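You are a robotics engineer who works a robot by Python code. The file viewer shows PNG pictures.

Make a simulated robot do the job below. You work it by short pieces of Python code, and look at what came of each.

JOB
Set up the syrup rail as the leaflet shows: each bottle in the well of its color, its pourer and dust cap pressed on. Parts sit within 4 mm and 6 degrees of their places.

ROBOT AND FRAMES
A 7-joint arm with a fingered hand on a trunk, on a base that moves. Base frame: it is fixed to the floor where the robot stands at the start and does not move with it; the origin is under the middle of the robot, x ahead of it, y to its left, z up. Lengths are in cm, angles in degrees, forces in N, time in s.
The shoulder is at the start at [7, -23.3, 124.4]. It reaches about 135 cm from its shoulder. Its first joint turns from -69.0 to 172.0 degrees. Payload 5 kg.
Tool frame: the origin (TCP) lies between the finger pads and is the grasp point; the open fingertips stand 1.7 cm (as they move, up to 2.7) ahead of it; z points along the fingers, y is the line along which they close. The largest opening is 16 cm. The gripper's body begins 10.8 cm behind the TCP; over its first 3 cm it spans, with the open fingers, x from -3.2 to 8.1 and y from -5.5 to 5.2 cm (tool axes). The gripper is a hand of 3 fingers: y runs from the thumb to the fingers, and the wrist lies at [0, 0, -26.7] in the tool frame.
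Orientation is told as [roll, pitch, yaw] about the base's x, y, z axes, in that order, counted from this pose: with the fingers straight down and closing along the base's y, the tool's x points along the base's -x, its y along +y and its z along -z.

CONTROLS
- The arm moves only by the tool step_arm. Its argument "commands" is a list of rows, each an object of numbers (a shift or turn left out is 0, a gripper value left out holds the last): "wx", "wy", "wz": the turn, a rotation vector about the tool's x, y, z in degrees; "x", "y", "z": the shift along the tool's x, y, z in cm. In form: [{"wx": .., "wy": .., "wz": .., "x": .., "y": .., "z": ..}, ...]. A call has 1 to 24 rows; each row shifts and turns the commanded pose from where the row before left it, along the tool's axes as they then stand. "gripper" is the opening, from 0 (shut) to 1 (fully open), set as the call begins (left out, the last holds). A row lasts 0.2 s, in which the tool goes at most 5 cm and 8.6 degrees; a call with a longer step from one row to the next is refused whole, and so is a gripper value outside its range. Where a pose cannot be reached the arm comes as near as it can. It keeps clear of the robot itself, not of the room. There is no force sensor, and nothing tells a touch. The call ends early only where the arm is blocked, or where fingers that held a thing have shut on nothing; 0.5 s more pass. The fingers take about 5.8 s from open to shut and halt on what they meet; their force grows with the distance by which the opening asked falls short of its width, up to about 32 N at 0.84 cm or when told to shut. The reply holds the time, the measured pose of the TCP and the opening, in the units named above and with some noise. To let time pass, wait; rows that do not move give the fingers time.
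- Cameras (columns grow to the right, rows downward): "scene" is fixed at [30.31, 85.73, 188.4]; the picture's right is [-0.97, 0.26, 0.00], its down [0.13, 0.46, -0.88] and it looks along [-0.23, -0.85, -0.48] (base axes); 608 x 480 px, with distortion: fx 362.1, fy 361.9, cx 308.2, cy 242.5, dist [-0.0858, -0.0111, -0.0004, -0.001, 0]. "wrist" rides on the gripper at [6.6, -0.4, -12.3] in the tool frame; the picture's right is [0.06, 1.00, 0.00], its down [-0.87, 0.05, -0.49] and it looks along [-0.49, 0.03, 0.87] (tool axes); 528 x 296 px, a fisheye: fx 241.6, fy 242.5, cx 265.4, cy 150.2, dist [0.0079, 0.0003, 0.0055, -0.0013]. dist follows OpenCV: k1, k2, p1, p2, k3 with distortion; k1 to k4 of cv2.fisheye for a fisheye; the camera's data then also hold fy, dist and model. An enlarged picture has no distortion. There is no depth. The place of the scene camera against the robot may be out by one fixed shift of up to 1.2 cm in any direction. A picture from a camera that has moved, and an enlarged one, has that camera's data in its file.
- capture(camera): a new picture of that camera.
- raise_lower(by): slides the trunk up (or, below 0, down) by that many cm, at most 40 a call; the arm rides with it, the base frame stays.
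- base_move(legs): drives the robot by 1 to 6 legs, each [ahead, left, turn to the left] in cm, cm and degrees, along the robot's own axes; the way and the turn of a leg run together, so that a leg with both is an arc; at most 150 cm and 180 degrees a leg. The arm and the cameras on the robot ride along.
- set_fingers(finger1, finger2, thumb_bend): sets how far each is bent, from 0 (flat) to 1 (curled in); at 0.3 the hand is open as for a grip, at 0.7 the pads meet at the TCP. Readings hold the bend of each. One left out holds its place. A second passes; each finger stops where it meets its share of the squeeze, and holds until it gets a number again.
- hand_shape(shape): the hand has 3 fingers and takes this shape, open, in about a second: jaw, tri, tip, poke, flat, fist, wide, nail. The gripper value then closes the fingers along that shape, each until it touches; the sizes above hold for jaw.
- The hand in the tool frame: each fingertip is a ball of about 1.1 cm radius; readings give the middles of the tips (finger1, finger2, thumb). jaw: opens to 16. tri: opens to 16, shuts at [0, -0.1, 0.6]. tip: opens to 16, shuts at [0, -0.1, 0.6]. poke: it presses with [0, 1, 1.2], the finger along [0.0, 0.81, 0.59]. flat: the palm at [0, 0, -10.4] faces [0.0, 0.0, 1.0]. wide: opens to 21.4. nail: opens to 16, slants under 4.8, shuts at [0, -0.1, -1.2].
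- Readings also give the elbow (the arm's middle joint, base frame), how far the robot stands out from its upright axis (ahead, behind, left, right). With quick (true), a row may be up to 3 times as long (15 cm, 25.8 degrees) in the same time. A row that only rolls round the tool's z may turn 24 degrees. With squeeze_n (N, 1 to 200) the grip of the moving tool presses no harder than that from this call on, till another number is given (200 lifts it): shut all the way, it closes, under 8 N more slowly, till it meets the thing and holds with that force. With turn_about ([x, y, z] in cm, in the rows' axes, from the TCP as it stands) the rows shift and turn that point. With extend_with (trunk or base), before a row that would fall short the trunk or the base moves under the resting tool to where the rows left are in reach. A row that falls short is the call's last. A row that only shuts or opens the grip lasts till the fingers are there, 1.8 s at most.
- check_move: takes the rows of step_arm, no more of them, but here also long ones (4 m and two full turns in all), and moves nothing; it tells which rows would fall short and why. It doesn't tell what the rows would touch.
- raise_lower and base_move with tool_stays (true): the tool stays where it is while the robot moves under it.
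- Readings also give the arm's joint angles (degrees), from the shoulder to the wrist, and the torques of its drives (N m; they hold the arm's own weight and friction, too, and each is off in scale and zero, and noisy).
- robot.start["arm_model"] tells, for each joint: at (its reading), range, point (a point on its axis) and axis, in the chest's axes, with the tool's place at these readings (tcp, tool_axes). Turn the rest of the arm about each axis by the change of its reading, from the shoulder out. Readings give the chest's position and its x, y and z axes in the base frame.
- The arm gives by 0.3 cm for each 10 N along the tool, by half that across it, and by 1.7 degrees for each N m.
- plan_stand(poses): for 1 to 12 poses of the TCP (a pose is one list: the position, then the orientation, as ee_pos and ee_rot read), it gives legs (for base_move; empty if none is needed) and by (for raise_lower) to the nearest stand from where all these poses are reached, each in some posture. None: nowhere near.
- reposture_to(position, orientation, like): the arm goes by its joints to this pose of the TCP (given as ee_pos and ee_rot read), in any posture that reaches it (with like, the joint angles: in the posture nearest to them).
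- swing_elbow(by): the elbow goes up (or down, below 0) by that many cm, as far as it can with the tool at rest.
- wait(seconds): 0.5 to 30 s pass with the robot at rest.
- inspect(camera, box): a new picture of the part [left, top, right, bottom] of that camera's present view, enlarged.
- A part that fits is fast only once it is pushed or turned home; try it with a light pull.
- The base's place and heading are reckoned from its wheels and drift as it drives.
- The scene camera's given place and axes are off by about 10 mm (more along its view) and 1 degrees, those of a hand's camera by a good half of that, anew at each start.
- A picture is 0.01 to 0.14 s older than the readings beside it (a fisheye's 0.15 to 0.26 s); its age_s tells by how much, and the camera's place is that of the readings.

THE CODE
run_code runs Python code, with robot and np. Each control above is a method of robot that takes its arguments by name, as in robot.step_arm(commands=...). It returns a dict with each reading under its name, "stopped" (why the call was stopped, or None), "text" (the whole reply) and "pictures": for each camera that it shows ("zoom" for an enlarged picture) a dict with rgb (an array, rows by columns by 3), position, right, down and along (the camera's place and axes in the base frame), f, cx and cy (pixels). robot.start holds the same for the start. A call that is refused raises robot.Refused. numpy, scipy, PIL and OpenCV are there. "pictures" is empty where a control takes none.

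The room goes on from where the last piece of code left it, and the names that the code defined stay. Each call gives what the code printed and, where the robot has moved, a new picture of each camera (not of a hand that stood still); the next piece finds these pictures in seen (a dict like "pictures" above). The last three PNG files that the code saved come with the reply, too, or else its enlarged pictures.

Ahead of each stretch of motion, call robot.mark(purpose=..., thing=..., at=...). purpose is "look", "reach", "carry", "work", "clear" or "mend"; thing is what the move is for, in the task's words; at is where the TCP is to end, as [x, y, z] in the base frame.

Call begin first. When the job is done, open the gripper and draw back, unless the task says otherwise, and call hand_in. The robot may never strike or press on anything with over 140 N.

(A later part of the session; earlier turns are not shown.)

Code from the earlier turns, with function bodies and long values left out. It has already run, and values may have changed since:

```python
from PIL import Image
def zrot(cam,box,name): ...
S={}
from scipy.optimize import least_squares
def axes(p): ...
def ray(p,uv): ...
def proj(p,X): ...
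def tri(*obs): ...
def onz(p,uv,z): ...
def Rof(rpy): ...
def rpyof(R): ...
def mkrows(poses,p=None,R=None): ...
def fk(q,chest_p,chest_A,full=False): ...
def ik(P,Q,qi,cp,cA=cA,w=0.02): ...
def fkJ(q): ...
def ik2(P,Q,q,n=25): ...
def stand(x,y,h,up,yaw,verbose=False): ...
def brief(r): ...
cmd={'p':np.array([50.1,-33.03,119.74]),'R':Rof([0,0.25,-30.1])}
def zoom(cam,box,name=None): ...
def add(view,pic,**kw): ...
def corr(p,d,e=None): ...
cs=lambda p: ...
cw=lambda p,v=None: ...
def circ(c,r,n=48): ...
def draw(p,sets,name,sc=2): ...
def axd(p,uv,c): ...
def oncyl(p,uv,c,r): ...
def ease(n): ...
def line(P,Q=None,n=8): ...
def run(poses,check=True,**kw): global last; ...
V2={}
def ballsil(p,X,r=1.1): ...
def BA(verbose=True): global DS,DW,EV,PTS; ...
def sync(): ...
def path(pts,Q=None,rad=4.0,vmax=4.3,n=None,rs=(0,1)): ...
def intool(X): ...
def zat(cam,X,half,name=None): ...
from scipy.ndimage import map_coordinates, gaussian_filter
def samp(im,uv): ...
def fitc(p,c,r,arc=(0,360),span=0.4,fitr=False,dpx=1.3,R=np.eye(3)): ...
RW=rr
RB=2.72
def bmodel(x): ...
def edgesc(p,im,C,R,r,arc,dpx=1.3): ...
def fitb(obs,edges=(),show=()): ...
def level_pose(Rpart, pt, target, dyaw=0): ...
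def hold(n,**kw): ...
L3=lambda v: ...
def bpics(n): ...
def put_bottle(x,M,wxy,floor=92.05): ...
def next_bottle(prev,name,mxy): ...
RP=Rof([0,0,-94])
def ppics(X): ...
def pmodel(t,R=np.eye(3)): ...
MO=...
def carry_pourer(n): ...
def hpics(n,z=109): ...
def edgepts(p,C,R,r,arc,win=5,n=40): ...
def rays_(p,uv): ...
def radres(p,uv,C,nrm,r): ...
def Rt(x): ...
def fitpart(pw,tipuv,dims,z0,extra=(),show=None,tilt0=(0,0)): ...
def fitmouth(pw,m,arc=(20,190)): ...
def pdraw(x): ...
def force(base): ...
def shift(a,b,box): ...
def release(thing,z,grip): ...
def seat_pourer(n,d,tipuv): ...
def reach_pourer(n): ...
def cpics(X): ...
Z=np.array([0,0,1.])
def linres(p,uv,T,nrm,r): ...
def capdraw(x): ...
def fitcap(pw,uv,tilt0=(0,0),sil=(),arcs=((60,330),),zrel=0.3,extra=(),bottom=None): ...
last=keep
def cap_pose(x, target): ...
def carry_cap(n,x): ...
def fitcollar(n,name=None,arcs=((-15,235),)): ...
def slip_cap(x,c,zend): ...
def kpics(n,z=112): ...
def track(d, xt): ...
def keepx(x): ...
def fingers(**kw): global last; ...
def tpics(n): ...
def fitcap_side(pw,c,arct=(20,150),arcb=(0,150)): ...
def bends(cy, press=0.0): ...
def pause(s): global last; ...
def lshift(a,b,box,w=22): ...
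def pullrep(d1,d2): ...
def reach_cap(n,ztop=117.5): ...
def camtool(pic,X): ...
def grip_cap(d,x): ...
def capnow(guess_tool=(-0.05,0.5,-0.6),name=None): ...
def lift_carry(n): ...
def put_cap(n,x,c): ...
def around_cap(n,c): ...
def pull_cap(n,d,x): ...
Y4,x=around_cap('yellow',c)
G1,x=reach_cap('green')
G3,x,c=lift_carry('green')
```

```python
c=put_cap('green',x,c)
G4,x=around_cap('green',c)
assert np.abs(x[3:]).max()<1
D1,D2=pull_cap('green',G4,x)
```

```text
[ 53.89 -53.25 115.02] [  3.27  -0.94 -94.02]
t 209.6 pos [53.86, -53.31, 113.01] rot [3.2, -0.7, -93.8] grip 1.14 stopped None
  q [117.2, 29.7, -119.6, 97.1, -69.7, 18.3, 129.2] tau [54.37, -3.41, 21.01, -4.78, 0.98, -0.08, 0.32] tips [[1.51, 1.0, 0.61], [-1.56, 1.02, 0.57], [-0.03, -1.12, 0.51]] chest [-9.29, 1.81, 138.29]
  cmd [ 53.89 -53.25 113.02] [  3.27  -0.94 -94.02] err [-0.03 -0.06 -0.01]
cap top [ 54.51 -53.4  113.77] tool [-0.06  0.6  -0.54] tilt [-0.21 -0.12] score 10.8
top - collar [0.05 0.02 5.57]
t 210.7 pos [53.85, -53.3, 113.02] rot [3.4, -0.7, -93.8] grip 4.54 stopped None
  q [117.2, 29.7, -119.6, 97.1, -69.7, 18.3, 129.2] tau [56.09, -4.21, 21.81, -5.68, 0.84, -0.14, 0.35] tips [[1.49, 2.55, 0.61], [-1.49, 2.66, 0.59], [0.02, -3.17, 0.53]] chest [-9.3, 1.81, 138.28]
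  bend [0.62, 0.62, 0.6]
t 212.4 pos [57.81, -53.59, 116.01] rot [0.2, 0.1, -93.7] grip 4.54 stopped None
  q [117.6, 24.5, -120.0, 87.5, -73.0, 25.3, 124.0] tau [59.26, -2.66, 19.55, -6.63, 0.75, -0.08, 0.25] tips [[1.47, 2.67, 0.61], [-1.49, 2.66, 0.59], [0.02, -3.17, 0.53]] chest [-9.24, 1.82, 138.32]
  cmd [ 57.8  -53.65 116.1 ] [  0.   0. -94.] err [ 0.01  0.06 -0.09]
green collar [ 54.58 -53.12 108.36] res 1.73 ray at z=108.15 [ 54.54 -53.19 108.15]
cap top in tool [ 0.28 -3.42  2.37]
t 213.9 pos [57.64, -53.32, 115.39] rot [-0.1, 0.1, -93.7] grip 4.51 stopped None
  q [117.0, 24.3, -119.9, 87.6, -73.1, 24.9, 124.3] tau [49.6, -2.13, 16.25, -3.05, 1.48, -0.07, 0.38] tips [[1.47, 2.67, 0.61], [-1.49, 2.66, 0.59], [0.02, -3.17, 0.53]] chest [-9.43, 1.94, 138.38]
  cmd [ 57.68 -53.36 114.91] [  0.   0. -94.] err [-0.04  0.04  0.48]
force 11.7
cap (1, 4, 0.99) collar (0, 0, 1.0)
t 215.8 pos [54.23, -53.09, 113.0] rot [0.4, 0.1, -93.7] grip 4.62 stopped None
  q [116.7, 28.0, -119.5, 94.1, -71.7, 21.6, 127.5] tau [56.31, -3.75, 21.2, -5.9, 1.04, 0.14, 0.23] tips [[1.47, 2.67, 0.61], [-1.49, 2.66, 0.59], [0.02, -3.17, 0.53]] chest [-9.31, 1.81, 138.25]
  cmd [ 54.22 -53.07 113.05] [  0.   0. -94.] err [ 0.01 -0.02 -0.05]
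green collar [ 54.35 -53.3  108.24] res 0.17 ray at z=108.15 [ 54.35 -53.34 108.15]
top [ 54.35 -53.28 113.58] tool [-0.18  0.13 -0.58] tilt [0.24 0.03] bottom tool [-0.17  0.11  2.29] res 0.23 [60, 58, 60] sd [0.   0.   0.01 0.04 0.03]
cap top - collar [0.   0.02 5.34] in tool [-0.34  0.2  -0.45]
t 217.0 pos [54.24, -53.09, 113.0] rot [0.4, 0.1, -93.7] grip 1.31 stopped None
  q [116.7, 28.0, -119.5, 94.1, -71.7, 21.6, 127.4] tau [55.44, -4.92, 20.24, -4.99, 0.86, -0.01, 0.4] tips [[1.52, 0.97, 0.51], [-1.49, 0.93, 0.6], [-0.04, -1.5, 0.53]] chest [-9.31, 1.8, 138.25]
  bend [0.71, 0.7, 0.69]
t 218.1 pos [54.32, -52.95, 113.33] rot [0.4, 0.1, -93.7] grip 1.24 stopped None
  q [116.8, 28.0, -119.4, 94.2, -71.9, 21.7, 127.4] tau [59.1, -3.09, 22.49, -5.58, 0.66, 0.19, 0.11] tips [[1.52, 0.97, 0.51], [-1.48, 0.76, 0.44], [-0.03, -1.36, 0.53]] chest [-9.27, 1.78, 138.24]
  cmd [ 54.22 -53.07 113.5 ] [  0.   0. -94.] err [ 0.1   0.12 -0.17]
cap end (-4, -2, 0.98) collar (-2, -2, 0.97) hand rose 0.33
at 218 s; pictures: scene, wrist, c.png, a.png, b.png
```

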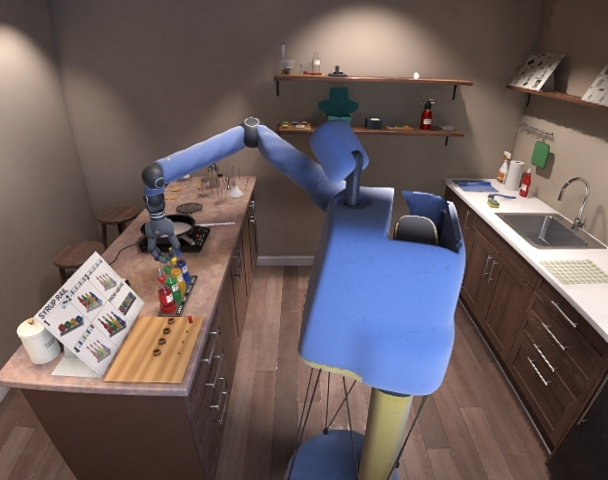

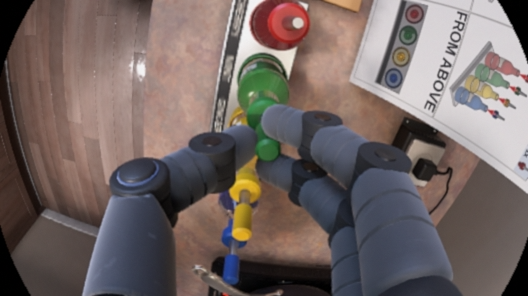

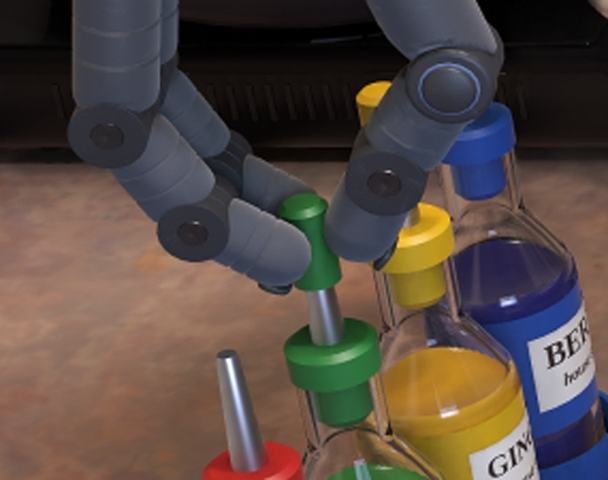

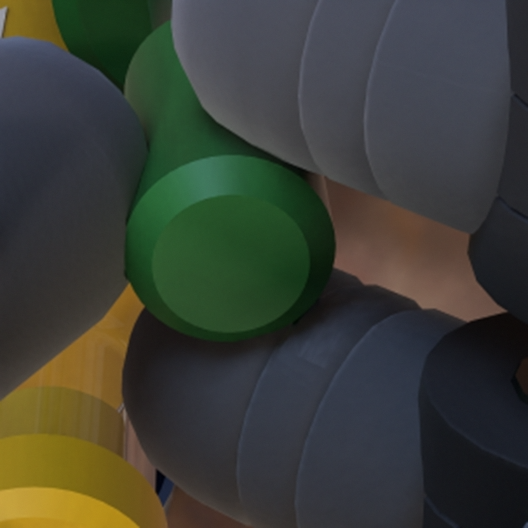

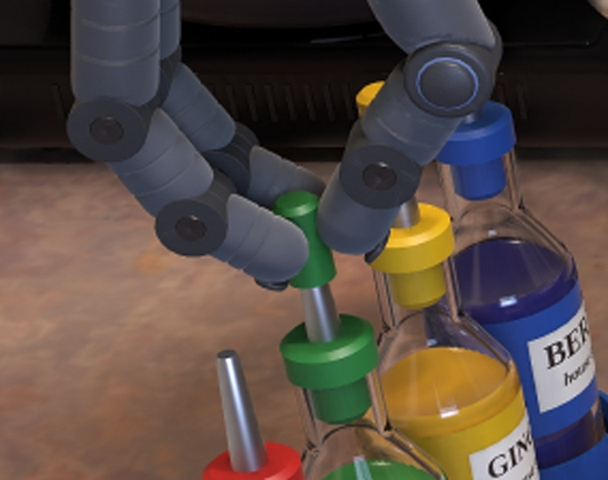

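```python
def fitcollar(n,name=None,arcs=((-15,235),)):
    c0=np.r_[MO[n][:2],108.15];pw=cw(zat('wrist',c0,26));best=None
    starts=[fitc(pw,c0+.2*Z,1.2,arc=arcs[0],span=.22)[0]-.2*Z]+[c0+[a,b,0] for a in (-.12,0,.12) for b in (-.15,0,.15)]
    for c in starts:
        for win in (9,6,4):
            dims=[(0,1.45,a) for a in arcs]+[(-.2,1.2,a) for a in arcs]
            E=[edgepts(pw,c-Z*h,np.eye(3),r,a,win,60) for h,r,a in dims]
            s=least_squares(lambda y:np.concatenate([radres(pw,e,y-Z*h,Z,r)/.008 for e,(h,r,a) in zip(E,dims)]),c,loss='cauchy');c=s.x
        k=int((np.abs(s.fun)<.7).sum())
        if best is None or k>best[0]: best=(k,c)
    k,c=best;print(n,'collar',c,'inliers',k);return c
def release_cap(n):
    g=cmd['p']-[0,0,.42]
    robot.mark(purpose='work',thing=n+' dust cap',at=L3(g))
    run(line(g,n=2),check=False)
    robot.mark(purpose='clear',thing=n+' dust cap',at=L3(g+[0,0,5]))
    fingers(finger1=0.62,finger2=0.62,thumb_bend=0.62)
release_cap('green')
R1,x=reach_cap('red')
grip_cap(R1,x)
assert max(last['fingertips'][0][1],last['fingertips'][1][1])<1.35
R3,x,c=lift_carry('red')
```

```text
t 218.7 pos [54.33, -53.04, 112.98] rot [0.4, 0.1, -93.7] grip 1.2 stopped None
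  q [116.6, 28.0, -119.4, 94.2, -71.8, 21.5, 127.5] tau [57.01, -2.87, 21.39, -7.04, 1.06, 0.07, 0.18] tips [[1.52, 0.97, 0.51], [-1.52, 0.57, 0.43], [-0.02, -1.34, 0.39]] chest [-9.3, 1.79, 138.26]
  cmd [ 54.22 -53.07 113.08] [  0.   0. -94.] err [ 0.11  0.03 -0.1 ]
t 219.9 pos [54.34, -53.03, 112.98] rot [0.4, 0.1, -93.7] grip 4.08 stopped None
  q [116.6, 28.0, -119.4, 94.1, -71.8, 21.6, 127.5] tau [54.25, -3.1, 19.47, -5.5, 0.84, -0.23, 0.25] tips [[1.51, 2.58, 0.42], [-1.47, 2.59, 0.58], [-0.04, -2.77, 0.46]] chest [-9.31, 1.81, 138.25]
  bend [0.63, 0.62, 0.62]
t 223.6 pos [46.25, -34.83, 94.77] rot [0.4, 0.1, -93.7] grip 3.27 stopped None
  q [105.0, 22.3, -119.9, 112.5, -62.6, 3.4, 151.2] tau [53.48, -0.08, 19.47, -0.75, 0.61, -0.15, 0.55] tips [[1.46, 2.7, 0.5], [-1.45, 2.75, 0.7], [-0.04, -2.77, 0.46]] chest [-9.07, 1.92, 138.38]
  cmd [ 46.22 -34.84  94.65] [  0.   0. -94.] err [0.03 0.01 0.12]
top [ 46.68 -34.96  95.07] tool [-0.1   0.44 -0.29] tilt [0.28 0.07] bottom tool [-0.09  0.42  2.58] res 0.25 [60, 60, 60] sd [0.   0.01 0.01 0.03 0.03]
trim [-0.15  0.1   0.13]
t 224.3 pos [46.3, -34.94, 94.63] rot [0.4, 0.1, -93.7] grip 3.27 stopped None
  q [104.9, 22.4, -119.9, 112.4, -62.5, 3.3, 151.0] tau [53.41, 0.33, 19.61, -1.33, 0.84, -0.23, 0.15] tips [[1.46, 2.7, 0.5], [-1.45, 2.75, 0.7], [-0.04, -2.77, 0.46]] chest [-9.08, 1.93, 138.38]
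  cmd [ 46.31 -34.99  94.52] [  0.   0. -94.] err [-0.01  0.05  0.11]
t 225.6 pos [46.28, -34.95, 94.62] rot [0.4, 0.1, -93.7] grip 1.37 stopped None
  q [104.9, 22.4, -120.0, 112.4, -62.5, 3.3, 151.0] tau [53.11, -1.01, 20.61, -1.34, 0.88, 0.01, 0.42] tips [[1.53, 1.15, 0.68], [-1.52, 0.89, 0.71], [0.0, -1.3, 0.52]] chest [-9.09, 1.93, 138.38]
  bend [0.69, 0.7, 0.7]
t 226.6 pos [46.34, -34.97, 97.77] rot [0.5, 0.1, -93.8] grip 1.14 stopped None
  q [107.5, 22.8, -119.2, 113.3, -63.3, 5.7, 151.6] tau [52.07, -2.43, 19.63, -2.19, 0.82, 0.08, 0.38] tips [[1.5, 0.96, 0.64], [-1.56, 0.99, 0.47], [-0.04, -1.09, 0.52]] chest [-9.25, 1.94, 138.23]
  cmd [ 46.28 -34.95  97.62] [  0.   0. -94.] err [ 0.06 -0.02  0.15]
cap top [ 47.03 -34.99  98.2 ] tool [ 0.05  0.64 -0.52] tilt [-4.62  4.63] score 10.9
[ 55.58 -46.12 117.59] [  4.31   4.93 -93.81]
t 229.9 pos [55.43, -46.15, 117.4] rot [4.6, 4.9, -93.8] grip 1.14 stopped None
  q [119.2, 28.2, -116.2, 98.7, -67.5, 23.5, 134.6] tau [55.11, -4.07, 20.3, -5.87, 1.52, 0.07, 0.52] tips [[1.5, 0.96, 0.64], [-1.56, 0.99, 0.47], [-0.04, -1.09, 0.52]] chest [-9.23, 1.9, 138.2]
  cmd [ 55.58 -46.12 117.59] [  4.31   4.93 -93.81] err [-0.15 -0.03 -0.19]
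cap top [ 56.11 -46.07 117.98] tool [ 0.05  0.64 -0.52] tilt [-0.03 -0.03] score 11.8
red collar [ 56.31 -46.   108.08] inliers 93
cap end - spout [-0.2  -0.07]
at 230 s; pictures: scene, wrist, a.png, b.png, c.png
```

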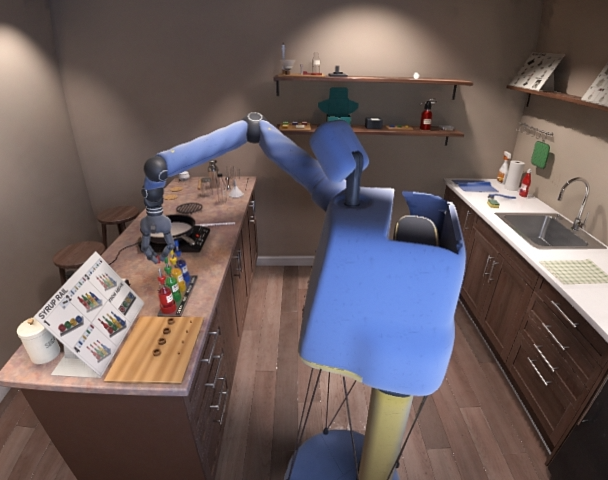

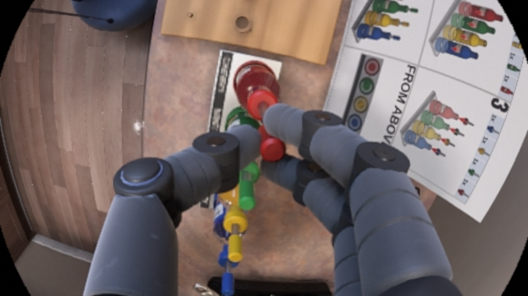

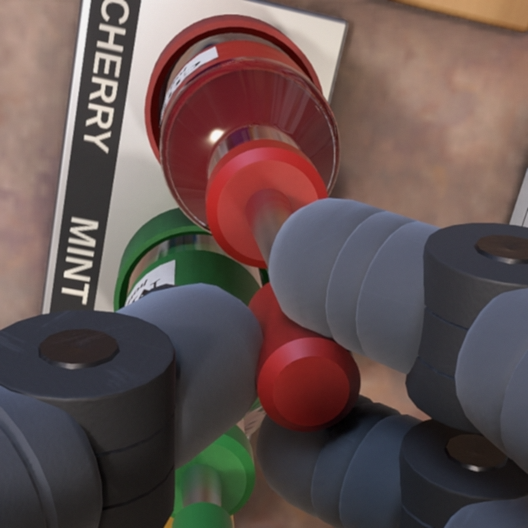

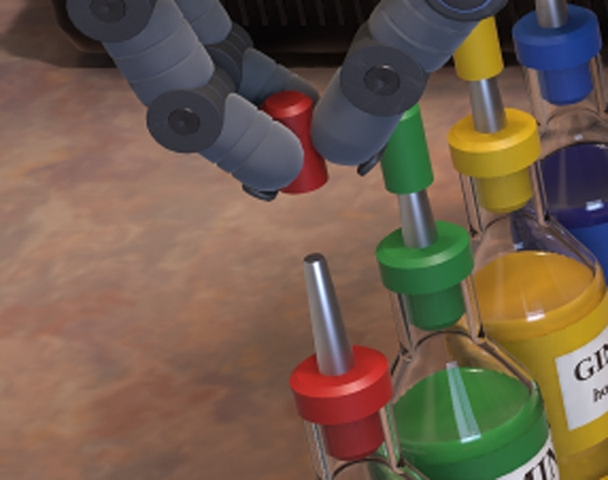

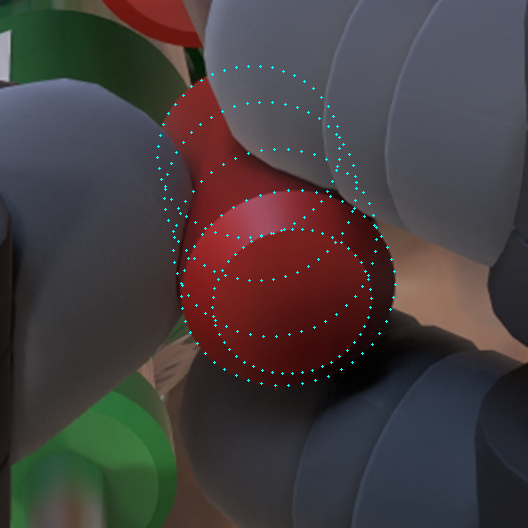

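```python
c=put_cap('red',x,c)
R4,x=around_cap('red',c)
assert np.abs(x[3:]).max()<1
D1,D2=pull_cap('red',R4,x)
```

```text
[ 55.63 -46.08 115.09] [  4.27   4.96 -93.82]
t 232.0 pos [55.64, -46.07, 113.0] rot [4.6, 5.0, -93.8] grip 1.13 stopped None
  q [116.3, 28.0, -117.2, 99.1, -65.3, 20.6, 135.2] tau [55.41, -2.25, 19.85, -4.22, 1.26, -0.25, 0.18] tips [[1.5, 0.96, 0.64], [-1.56, 0.99, 0.47], [-0.04, -1.09, 0.52]] chest [-9.2, 1.83, 138.43]
  cmd [ 55.63 -46.08 112.98] [  4.27   4.96 -93.82] err [0.01 0.01 0.02]
cap top [ 56.19 -46.13 113.65] tool [ 0.06  0.64 -0.52] tilt [-0.58  0.57] score 10.8
top - collar [-0.12 -0.12  5.57]
t 233.1 pos [55.65, -46.06, 113.02] rot [4.6, 5.0, -93.8] grip 4.45 stopped None
  q [116.3, 28.0, -117.1, 99.1, -65.3, 20.6, 135.2] tau [55.84, -1.99, 21.03, -6.31, 1.13, -0.17, 0.41] tips [[1.5, 2.61, 0.55], [-1.52, 2.73, 0.58], [0.0, -3.17, 0.52]] chest [-9.2, 1.83, 138.43]
  bend [0.62, 0.62, 0.6]
t 235.1 pos [59.67, -46.25, 116.24] rot [0.0, 0.1, -94.0] grip 4.52 stopped None
  q [118.1, 19.6, -119.2, 89.2, -71.3, 26.3, 131.1] tau [58.02, -2.75, 19.96, -5.97, 0.8, 0.06, 0.16] tips [[1.5, 2.61, 0.55], [-1.51, 2.69, 0.71], [0.0, -3.17, 0.52]] chest [-9.16, 1.86, 138.42]
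  cmd [ 59.65 -46.24 116.1 ] [  0.   0. -94.] err [ 0.02 -0.01  0.14]
red collar [ 56.32 -46.1  108.23] inliers 109
cap top in tool [-0.07 -3.5   2.61]
t 236.6 pos [59.57, -46.26, 115.31] rot [-0.5, 0.2, -93.9] grip 4.52 stopped None
  q [117.4, 19.5, -119.3, 88.8, -71.5, 26.2, 130.8] tau [46.56, -0.71, 14.19, -4.61, 1.36, -0.66, 0.24] tips [[1.5, 2.61, 0.55], [-1.51, 2.69, 0.71], [0.0, -3.17, 0.52]] chest [-9.29, 1.97, 138.38]
  cmd [ 59.43 -46.29 114.67] [  0.   0. -94.] err [0.14 0.03 0.64]
force 14.1
cap (0, 3, 0.99) collar (0, 0, 1.0)
t 238.3 pos [56.02, -46.05, 112.95] rot [0.0, 0.0, -93.9] grip 4.56 stopped None
  q [116.9, 23.0, -118.7, 95.6, -70.1, 22.6, 134.3] tau [55.9, -2.0, 19.37, -5.36, 0.65, 0.03, 0.49] tips [[1.5, 2.61, 0.55], [-1.51, 2.69, 0.71], [0.0, -3.17, 0.52]] chest [-9.17, 1.82, 138.3]
  cmd [ 55.96 -46.05 113.05] [  0.   0. -94.] err [ 0.06 -0.   -0.1 ]
red collar [ 56.27 -46.04 107.99] inliers 110
top [ 56.27 -46.03 113.31] tool [ 0.03  0.25 -0.36] tilt [0.32 0.07] bottom tool [0.05 0.25 2.51] res 0.1 [60, 59, 30] sd [0.   0.   0.01 0.04 0.03]
cap top - collar [0.01 0.01 5.32] in tool [-0.01  0.19 -0.2 ]
t 239.6 pos [56.01, -46.05, 112.97] rot [0.0, 0.0, -93.9] grip 1.32 stopped None
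  q [116.9, 23.0, -118.7, 95.6, -70.1, 22.6, 134.3] tau [57.05, -1.93, 20.77, -6.91, 1.02, -0.12, 0.43] tips [[1.56, 0.92, 0.48], [-1.47, 0.86, 0.52], [-0.04, -1.35, 0.48]] chest [-9.19, 1.84, 138.3]
  bend [0.71, 0.71, 0.69]
t 240.7 pos [55.92, -46.13, 113.34] rot [0.1, 0.0, -93.9] grip 1.13 stopped None
  q [117.2, 23.2, -118.6, 95.8, -70.3, 22.7, 134.2] tau [57.38, -1.89, 21.86, -5.37, 0.59, -0.19, 0.22] tips [[1.45, 0.7, 0.5], [-1.47, 0.65, 0.44], [0.05, -1.36, 0.39]] chest [-9.16, 1.82, 138.3]
  cmd [ 55.96 -46.05 113.5 ] [  0.   0. -94.] err [-0.04 -0.08 -0.16]
cap end (-2, -11, 0.97) collar (-1, -11, 0.94) hand rose 0.37
at 241 s; pictures: scene, wrist, c.png, a.png, b.png
```

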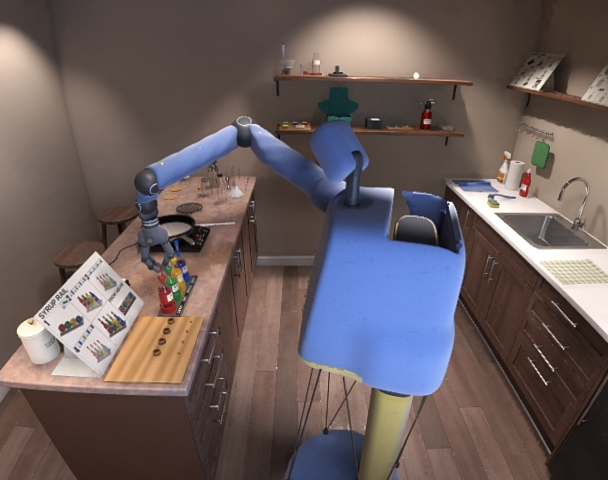

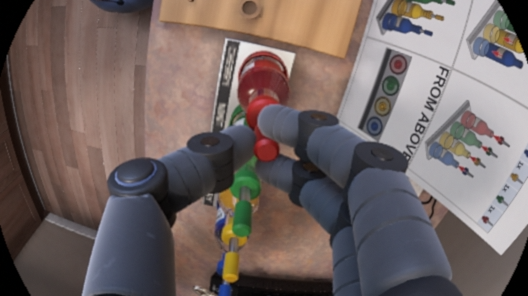

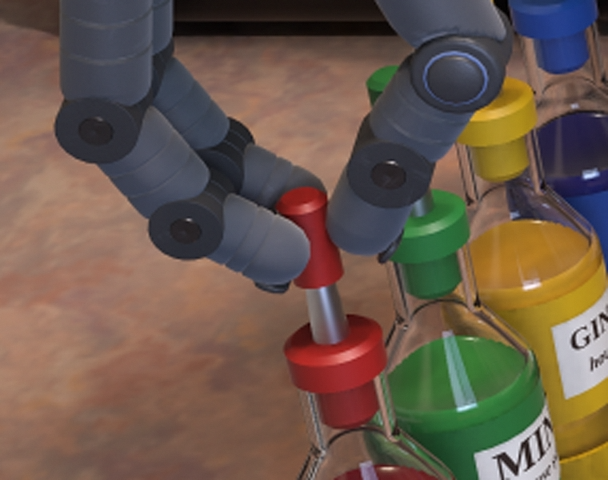

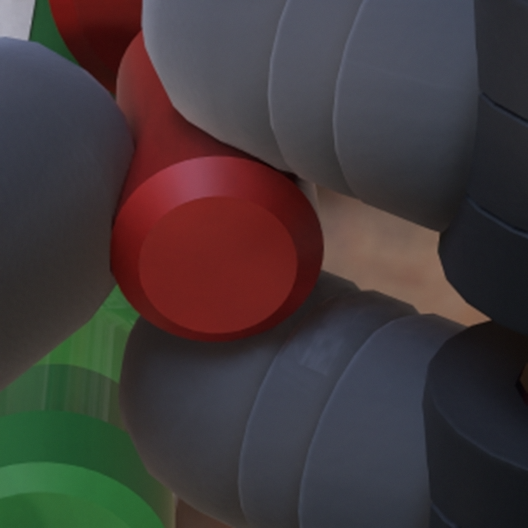

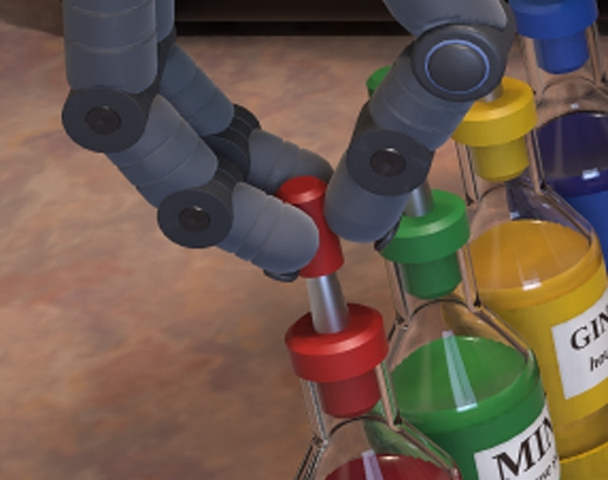

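```python
release_cap('red')
sync();p=cmd['p'].copy()
robot.mark(purpose='clear',thing='syrup rail',at=[51,-41,128])
run(path([[p[0],p[1],121],[51,-41,128]],RP,rad=4,n=14),gripper=1,squeeze_n=200)
F={}
F['s']=zat('scene',[53.5,-56,101.5],36,'a.png')
F['w']=zat('wrist',[53.5,-55,104],75,'b.png')
F['all']=zoom('scene',[10,240,210,400],'c.png')
```

```text
t 241.8 pos [55.95, -46.08, 113.07] rot [0.0, 0.0, -93.9] grip 1.13 stopped None
  q [116.9, 23.2, -118.6, 95.7, -70.2, 22.4, 134.3] tau [58.17, -0.62, 20.64, -5.92, 0.94, 0.06, 0.11] tips [[1.45, 0.7, 0.5], [-1.47, 0.65, 0.44], [0.05, -1.36, 0.39]] chest [-9.14, 1.81, 138.31]
  cmd [ 55.96 -46.05 113.08] [  0.   0. -94.] err [-0.01 -0.03 -0.01]
t 242.7 pos [55.94, -46.08, 113.11] rot [0.0, 0.0, -93.9] grip 3.43 stopped None
  q [116.9, 23.1, -118.6, 95.7, -70.3, 22.5, 134.2] tau [55.4, -1.72, 20.5, -5.48, 0.95, -0.28, 0.15] tips [[1.51, 1.99, 0.44], [-1.45, 2.03, 0.26], [-0.04, -2.73, 0.33]] chest [-9.18, 1.83, 138.31]
  bend [0.65, 0.66, 0.62]
t 245.8 pos [51.07, -41.04, 127.96] rot [0.1, -0.1, -93.9] grip 15.99 stopped None
  q [132.2, 22.4, -120.1, 102.7, -69.7, 34.6, 140.2] tau [47.94, -2.38, 19.45, -9.35, 0.64, -0.07, 0.32] tips [[1.43, 9.1, 0.63], [-1.5, 9.08, 0.56], [0.06, -9.23, 0.54]] chest [-9.28, 1.85, 138.46]
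  cmd [ 51. -41. 128.] [  0.   0. -94.] err [ 0.07 -0.04 -0.04]
at 246 s; pictures: scene, wrist, a.png, b.png, c.png
```

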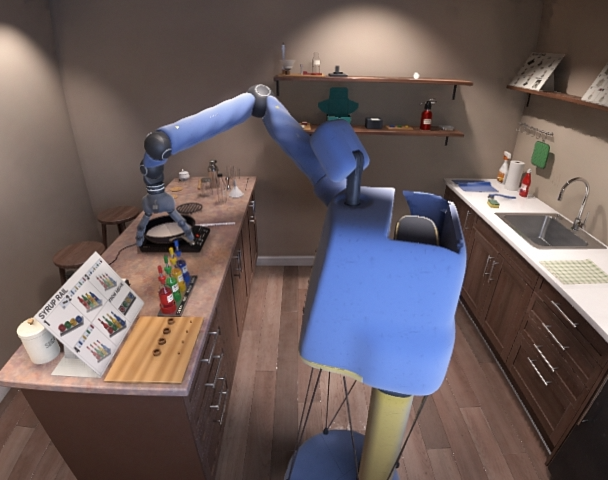

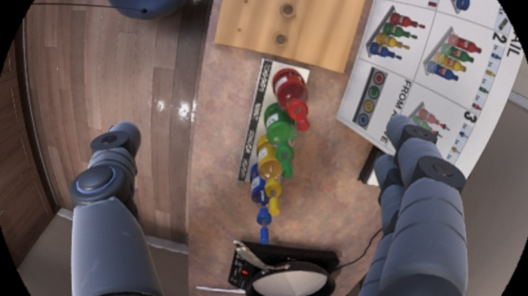

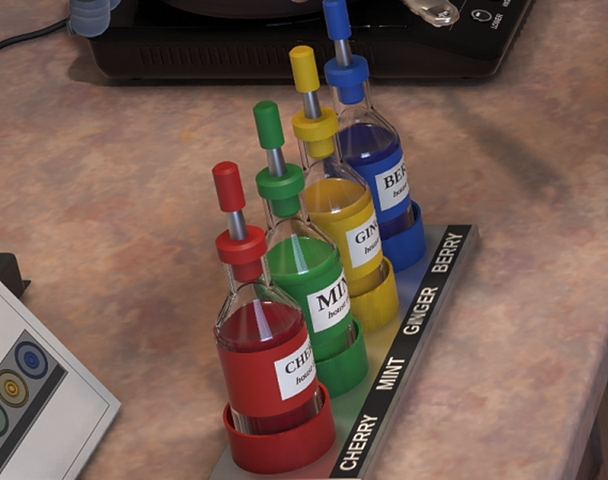

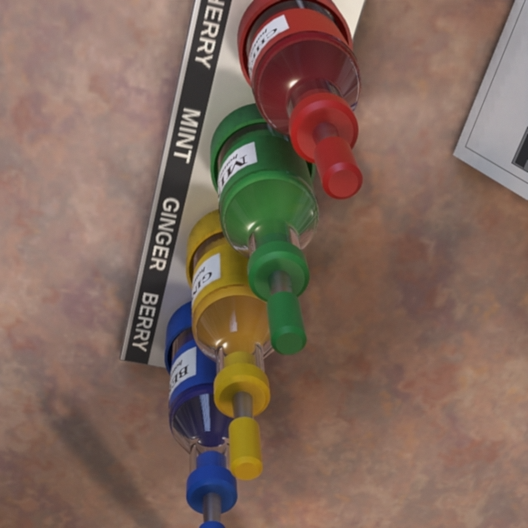

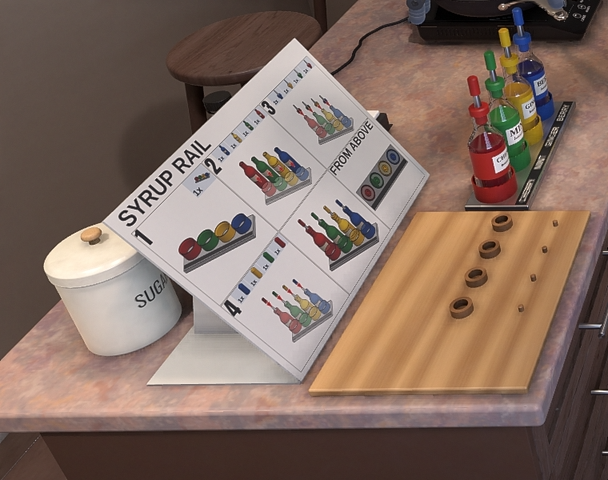

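```python
res={}
for n in ('red','green','yellow','blue'):
    c=fitcollar(n,arcs=((-20,200),));pic=zat('wrist',c+4*Z,18);pw=cw(pic)
    T=fitc(pw,c+[0,0,5.33],.55,span=.2)[0]
    x=fitcap(pw,proj(pw,T)[0],arcs=((-10,190),),zrel=T[2]-last['ee_pos'][2],bottom=(30,150))
    c2=onz(pw,proj(pw,c)[0],108.15);t2=onz(pw,proj(pw,x[:3])[0],108.15+5.325);res[n]=c2
    print('   =>',n,'cap-collar',(t2-c2)[:2],'collar-well',(c2-PTS['well '+n])[:2])
pw=cw(zat('wrist',PTS['well red'],26));print('red well in this view',fitc(pw,PTS['well red'],RW,arc=(40,200),span=.3)[0]-PTS['well red'])
pS=cs(F['s']);pw=cw(F['w'])
for n,us,uw in (('red',[(275,361),(282,402)],[(289,28),(283,14)]),('green',[(307,296),(315,333)],[(258,161),(254,142)]),('yellow',[(346,233),(353,269)],[(221,278),(219,253)]),('blue',[(375,177),(382,211)],[(196,374),(196,347)])):
    print(n,'label',[oncyl(pS,u,PTS['well '+n]+[.08,-.08,0],RB) for u in us],[oncyl(pw,u,res[n],RB) for u in uw])
print('rail shift px',lshift(S['rail'],zoom('scene',[140,262,216,322]),(330,250,400,330)))
q=zat('scene',[53.5,-56,110],22);draw(cs(q),[circ(np.r_[PTS['well '+n][:2],z],r,24) for n in MO for z,r in ((108.15,1.45),(113.48,.55))],'a.png')
```

```text
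red collar [ 56.   -46.15 108.31] inliers 88
top [ 55.99 -46.12 113.69] tool [-4.71  5.23 14.29] tilt [0.26 0.06] bottom tool [-4.69  5.22 17.16] res 0.21 [60, 60, 60] sd [0.   0.01 0.02 0.04 0.04]
   => red cap-collar [ 0.   -0.01] collar-well [ 0.07 -0.21]
green collar [ 54.23 -53.37 108.28] inliers 97
top [ 54.22 -53.29 113.7 ] tool [-11.98   3.96  14.29] tilt [0.34 0.04] bottom tool [-11.96   3.95  17.16] res 0.67 [52, 59, 60] sd [0.   0.03 0.04 0.07 0.04]
   => green cap-collar [ 0.   -0.01] collar-well [ 0.03 -0.3 ]
yellow collar [ 52.5  -60.48 108.36] inliers 65
top [ 52.5  -60.38 113.75] tool [-19.17   2.72  14.24] tilt [0.47 0.11] bottom tool [-19.14   2.7   17.11] res 0.89 [53, 59, 60] sd [0.   0.04 0.04 0.08 0.04]
   => yellow cap-collar [ 0. -0.] collar-well [ 0.05 -0.31]
blue collar [ 50.82 -67.66 108.28] inliers 54
top [ 50.82 -67.41 113.8 ] tool [-26.3    1.52  14.21] tilt [0.33 0.1 ] bottom tool [-26.28   1.51  17.08] res 1.01 [55, 55, 60] sd [0.   0.03 0.02 0.07 0.06]
   => blue cap-collar [-0.   -0.01] collar-well [ 0.09 -0.39]
red well in this view [ 0.26 -0.27  0.  ]
red label [(112.4, 100.33), (110.1, 97.15)] [(108.9, 100.07), (109.5, 96.82)]
green label [(105.9, 100.27), (106.5, 97.27)] [(102.1, 100.08), (103.5, 97.15)]
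yellow label [(112.9, 100.22), (113.0, 97.23)] [(110.3, 100.26), (112.0, 97.15)]
blue label [(110.2, 100.24), (111.4, 97.33)] [(109.7, 100.17), (110.5, 97.22)]
rail shift px (0, 0, 0.99)
at 246 s; pictures: a.png
```

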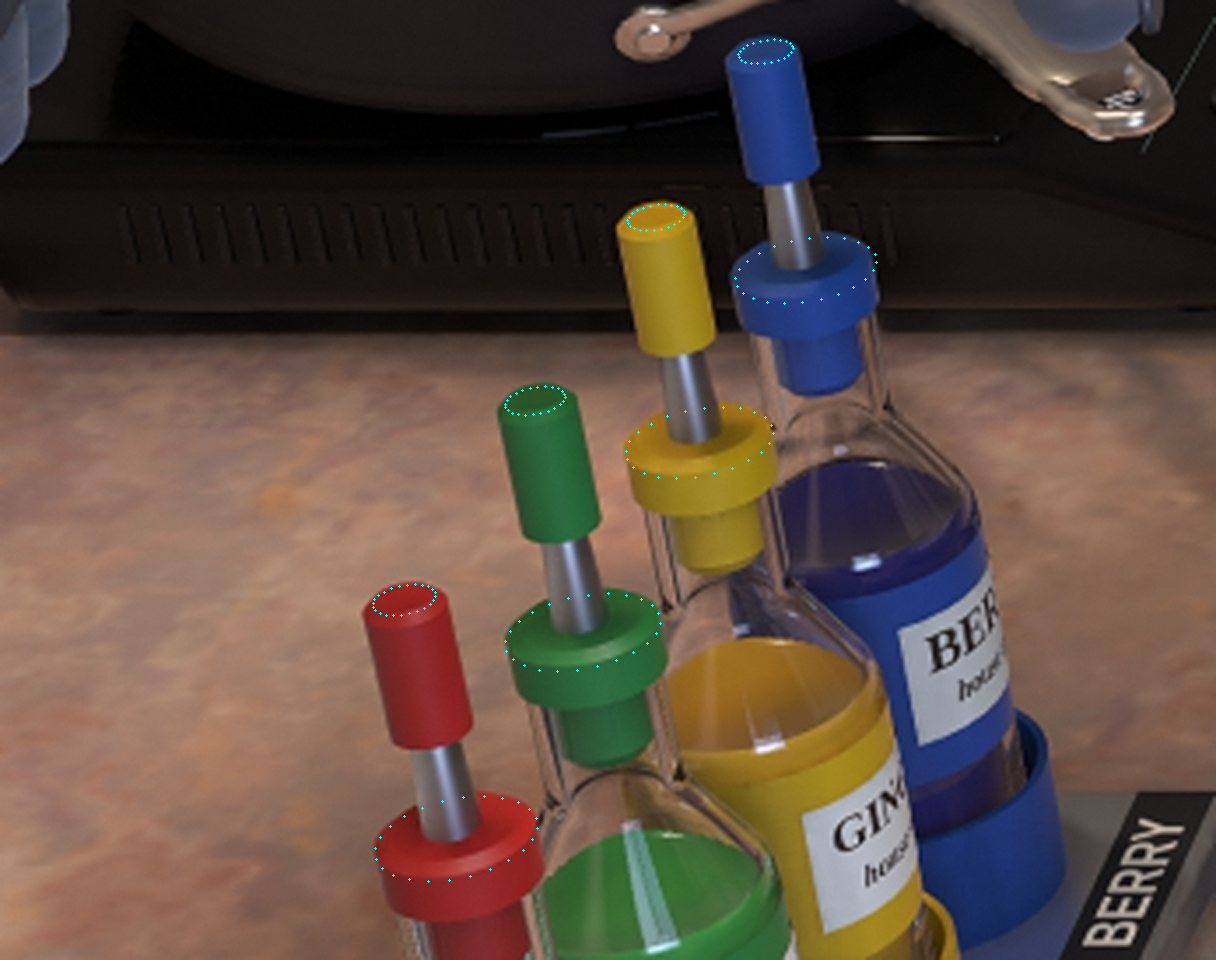

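```python
def label_angle(p,c,a0,zs=np.linspace(97.6,99.8,12)):
    # the label's left edge: strongest rise of whiteness round the bottle
    im=gaussian_filter(p['rgb'].astype(float),(.7,.7,0));A=np.arange(a0-9,a0+9,.1);S_=0
    for z in zs:
        uv=proj(p,np.c_[c[0]+RB*np.cos(np.radians(A)),c[1]+RB*np.sin(np.radians(A)),0*A+z]);S_=S_+samp(im,uv).min(1)
    g=np.gradient(gaussian_filter(S_,4));return round(float(A[np.nanargmax(g)]),1)
# references: bottles on the board at the start
pw=cw(V2['m']);m=fitc(pw,PTS['mouth blue'],1.285,span=.3)[0];print('ref wrist blue',label_angle(pw,m,106))
for n in ('green','blue','red'):
    p=cs(S['bot']);m=fitc(p,PTS['mouth '+n],1.285,span=.15)[0];print('ref scene',n,label_angle(p,m,106))
def labels(names=('red','green','yellow','blue')):
    out={}
    for n in names:
        c=fitcollar(n,arcs=((-20,200),))
        pw=cw(zat('wrist',[c[0]-.9,c[1]+2.5,98.7],18));a=label_angle(pw,c+[0,.05,0],108,np.linspace(97.6,99.8,12)+c[2]-108.15)
        p=cs(zat('scene',[c[0],c[1],104],24));m=fitc(p,np.r_[PTS['well '+n][:2],107.15],1.45,arc=(10,170),span=.2)[0]
        out[n]=(a,label_angle(p,m,108));print('  ',n,'wrist, scene',out[n],'axis - well',(m-PTS['well '+n])[:2])
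    return out
LA=labels()
```

```text
ref wrist blue 106.4
ref scene green 106.3
ref scene blue 106.4
ref scene red 106.4
red collar [ 56.01 -46.15 108.3 ] inliers 99
   red wrist, scene (109.3, 108.9) axis - well [ 0.03 -0.1 ]
green collar [ 54.23 -53.36 108.29] inliers 104
   green wrist, scene (103.4, 103.2) axis - well [-0.   -0.13]
yellow collar [ 52.5  -60.48 108.35] inliers 76
   yellow wrist, scene (111.0, 111.0) axis - well [ 0.03 -0.16]
blue collar [ 50.82 -67.64 108.3 ] inliers 59
   blue wrist, scene (110.2, 110.2) axis - well [ 0.13 -0.24]
at 246 s; pictures: 654_zoom.png, 656_zoom.png, 658_zoom.png
```

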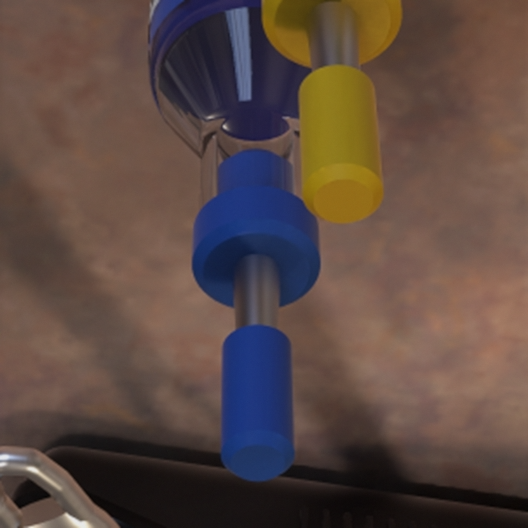

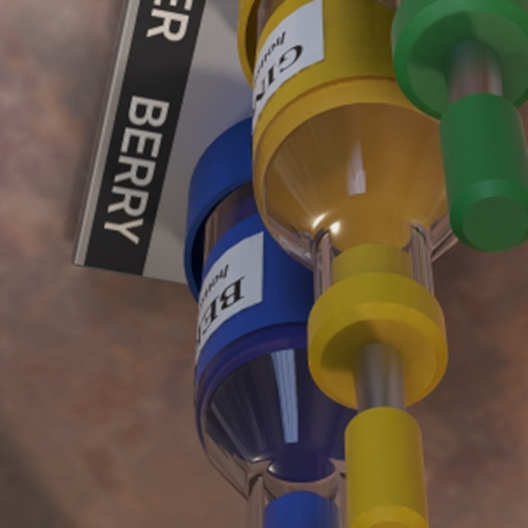

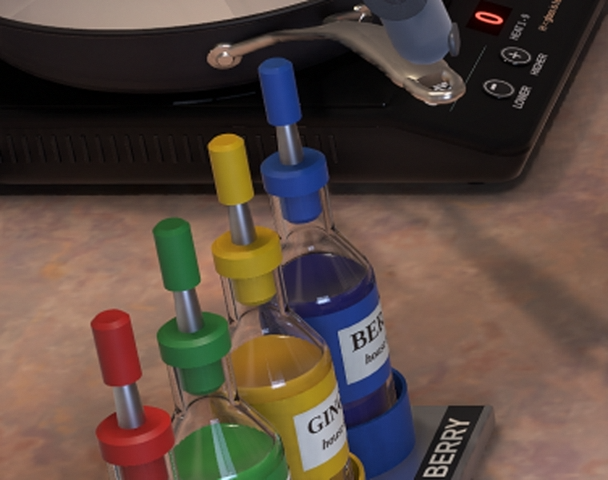

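Request:
hand_in()

```text
Handed in.
```

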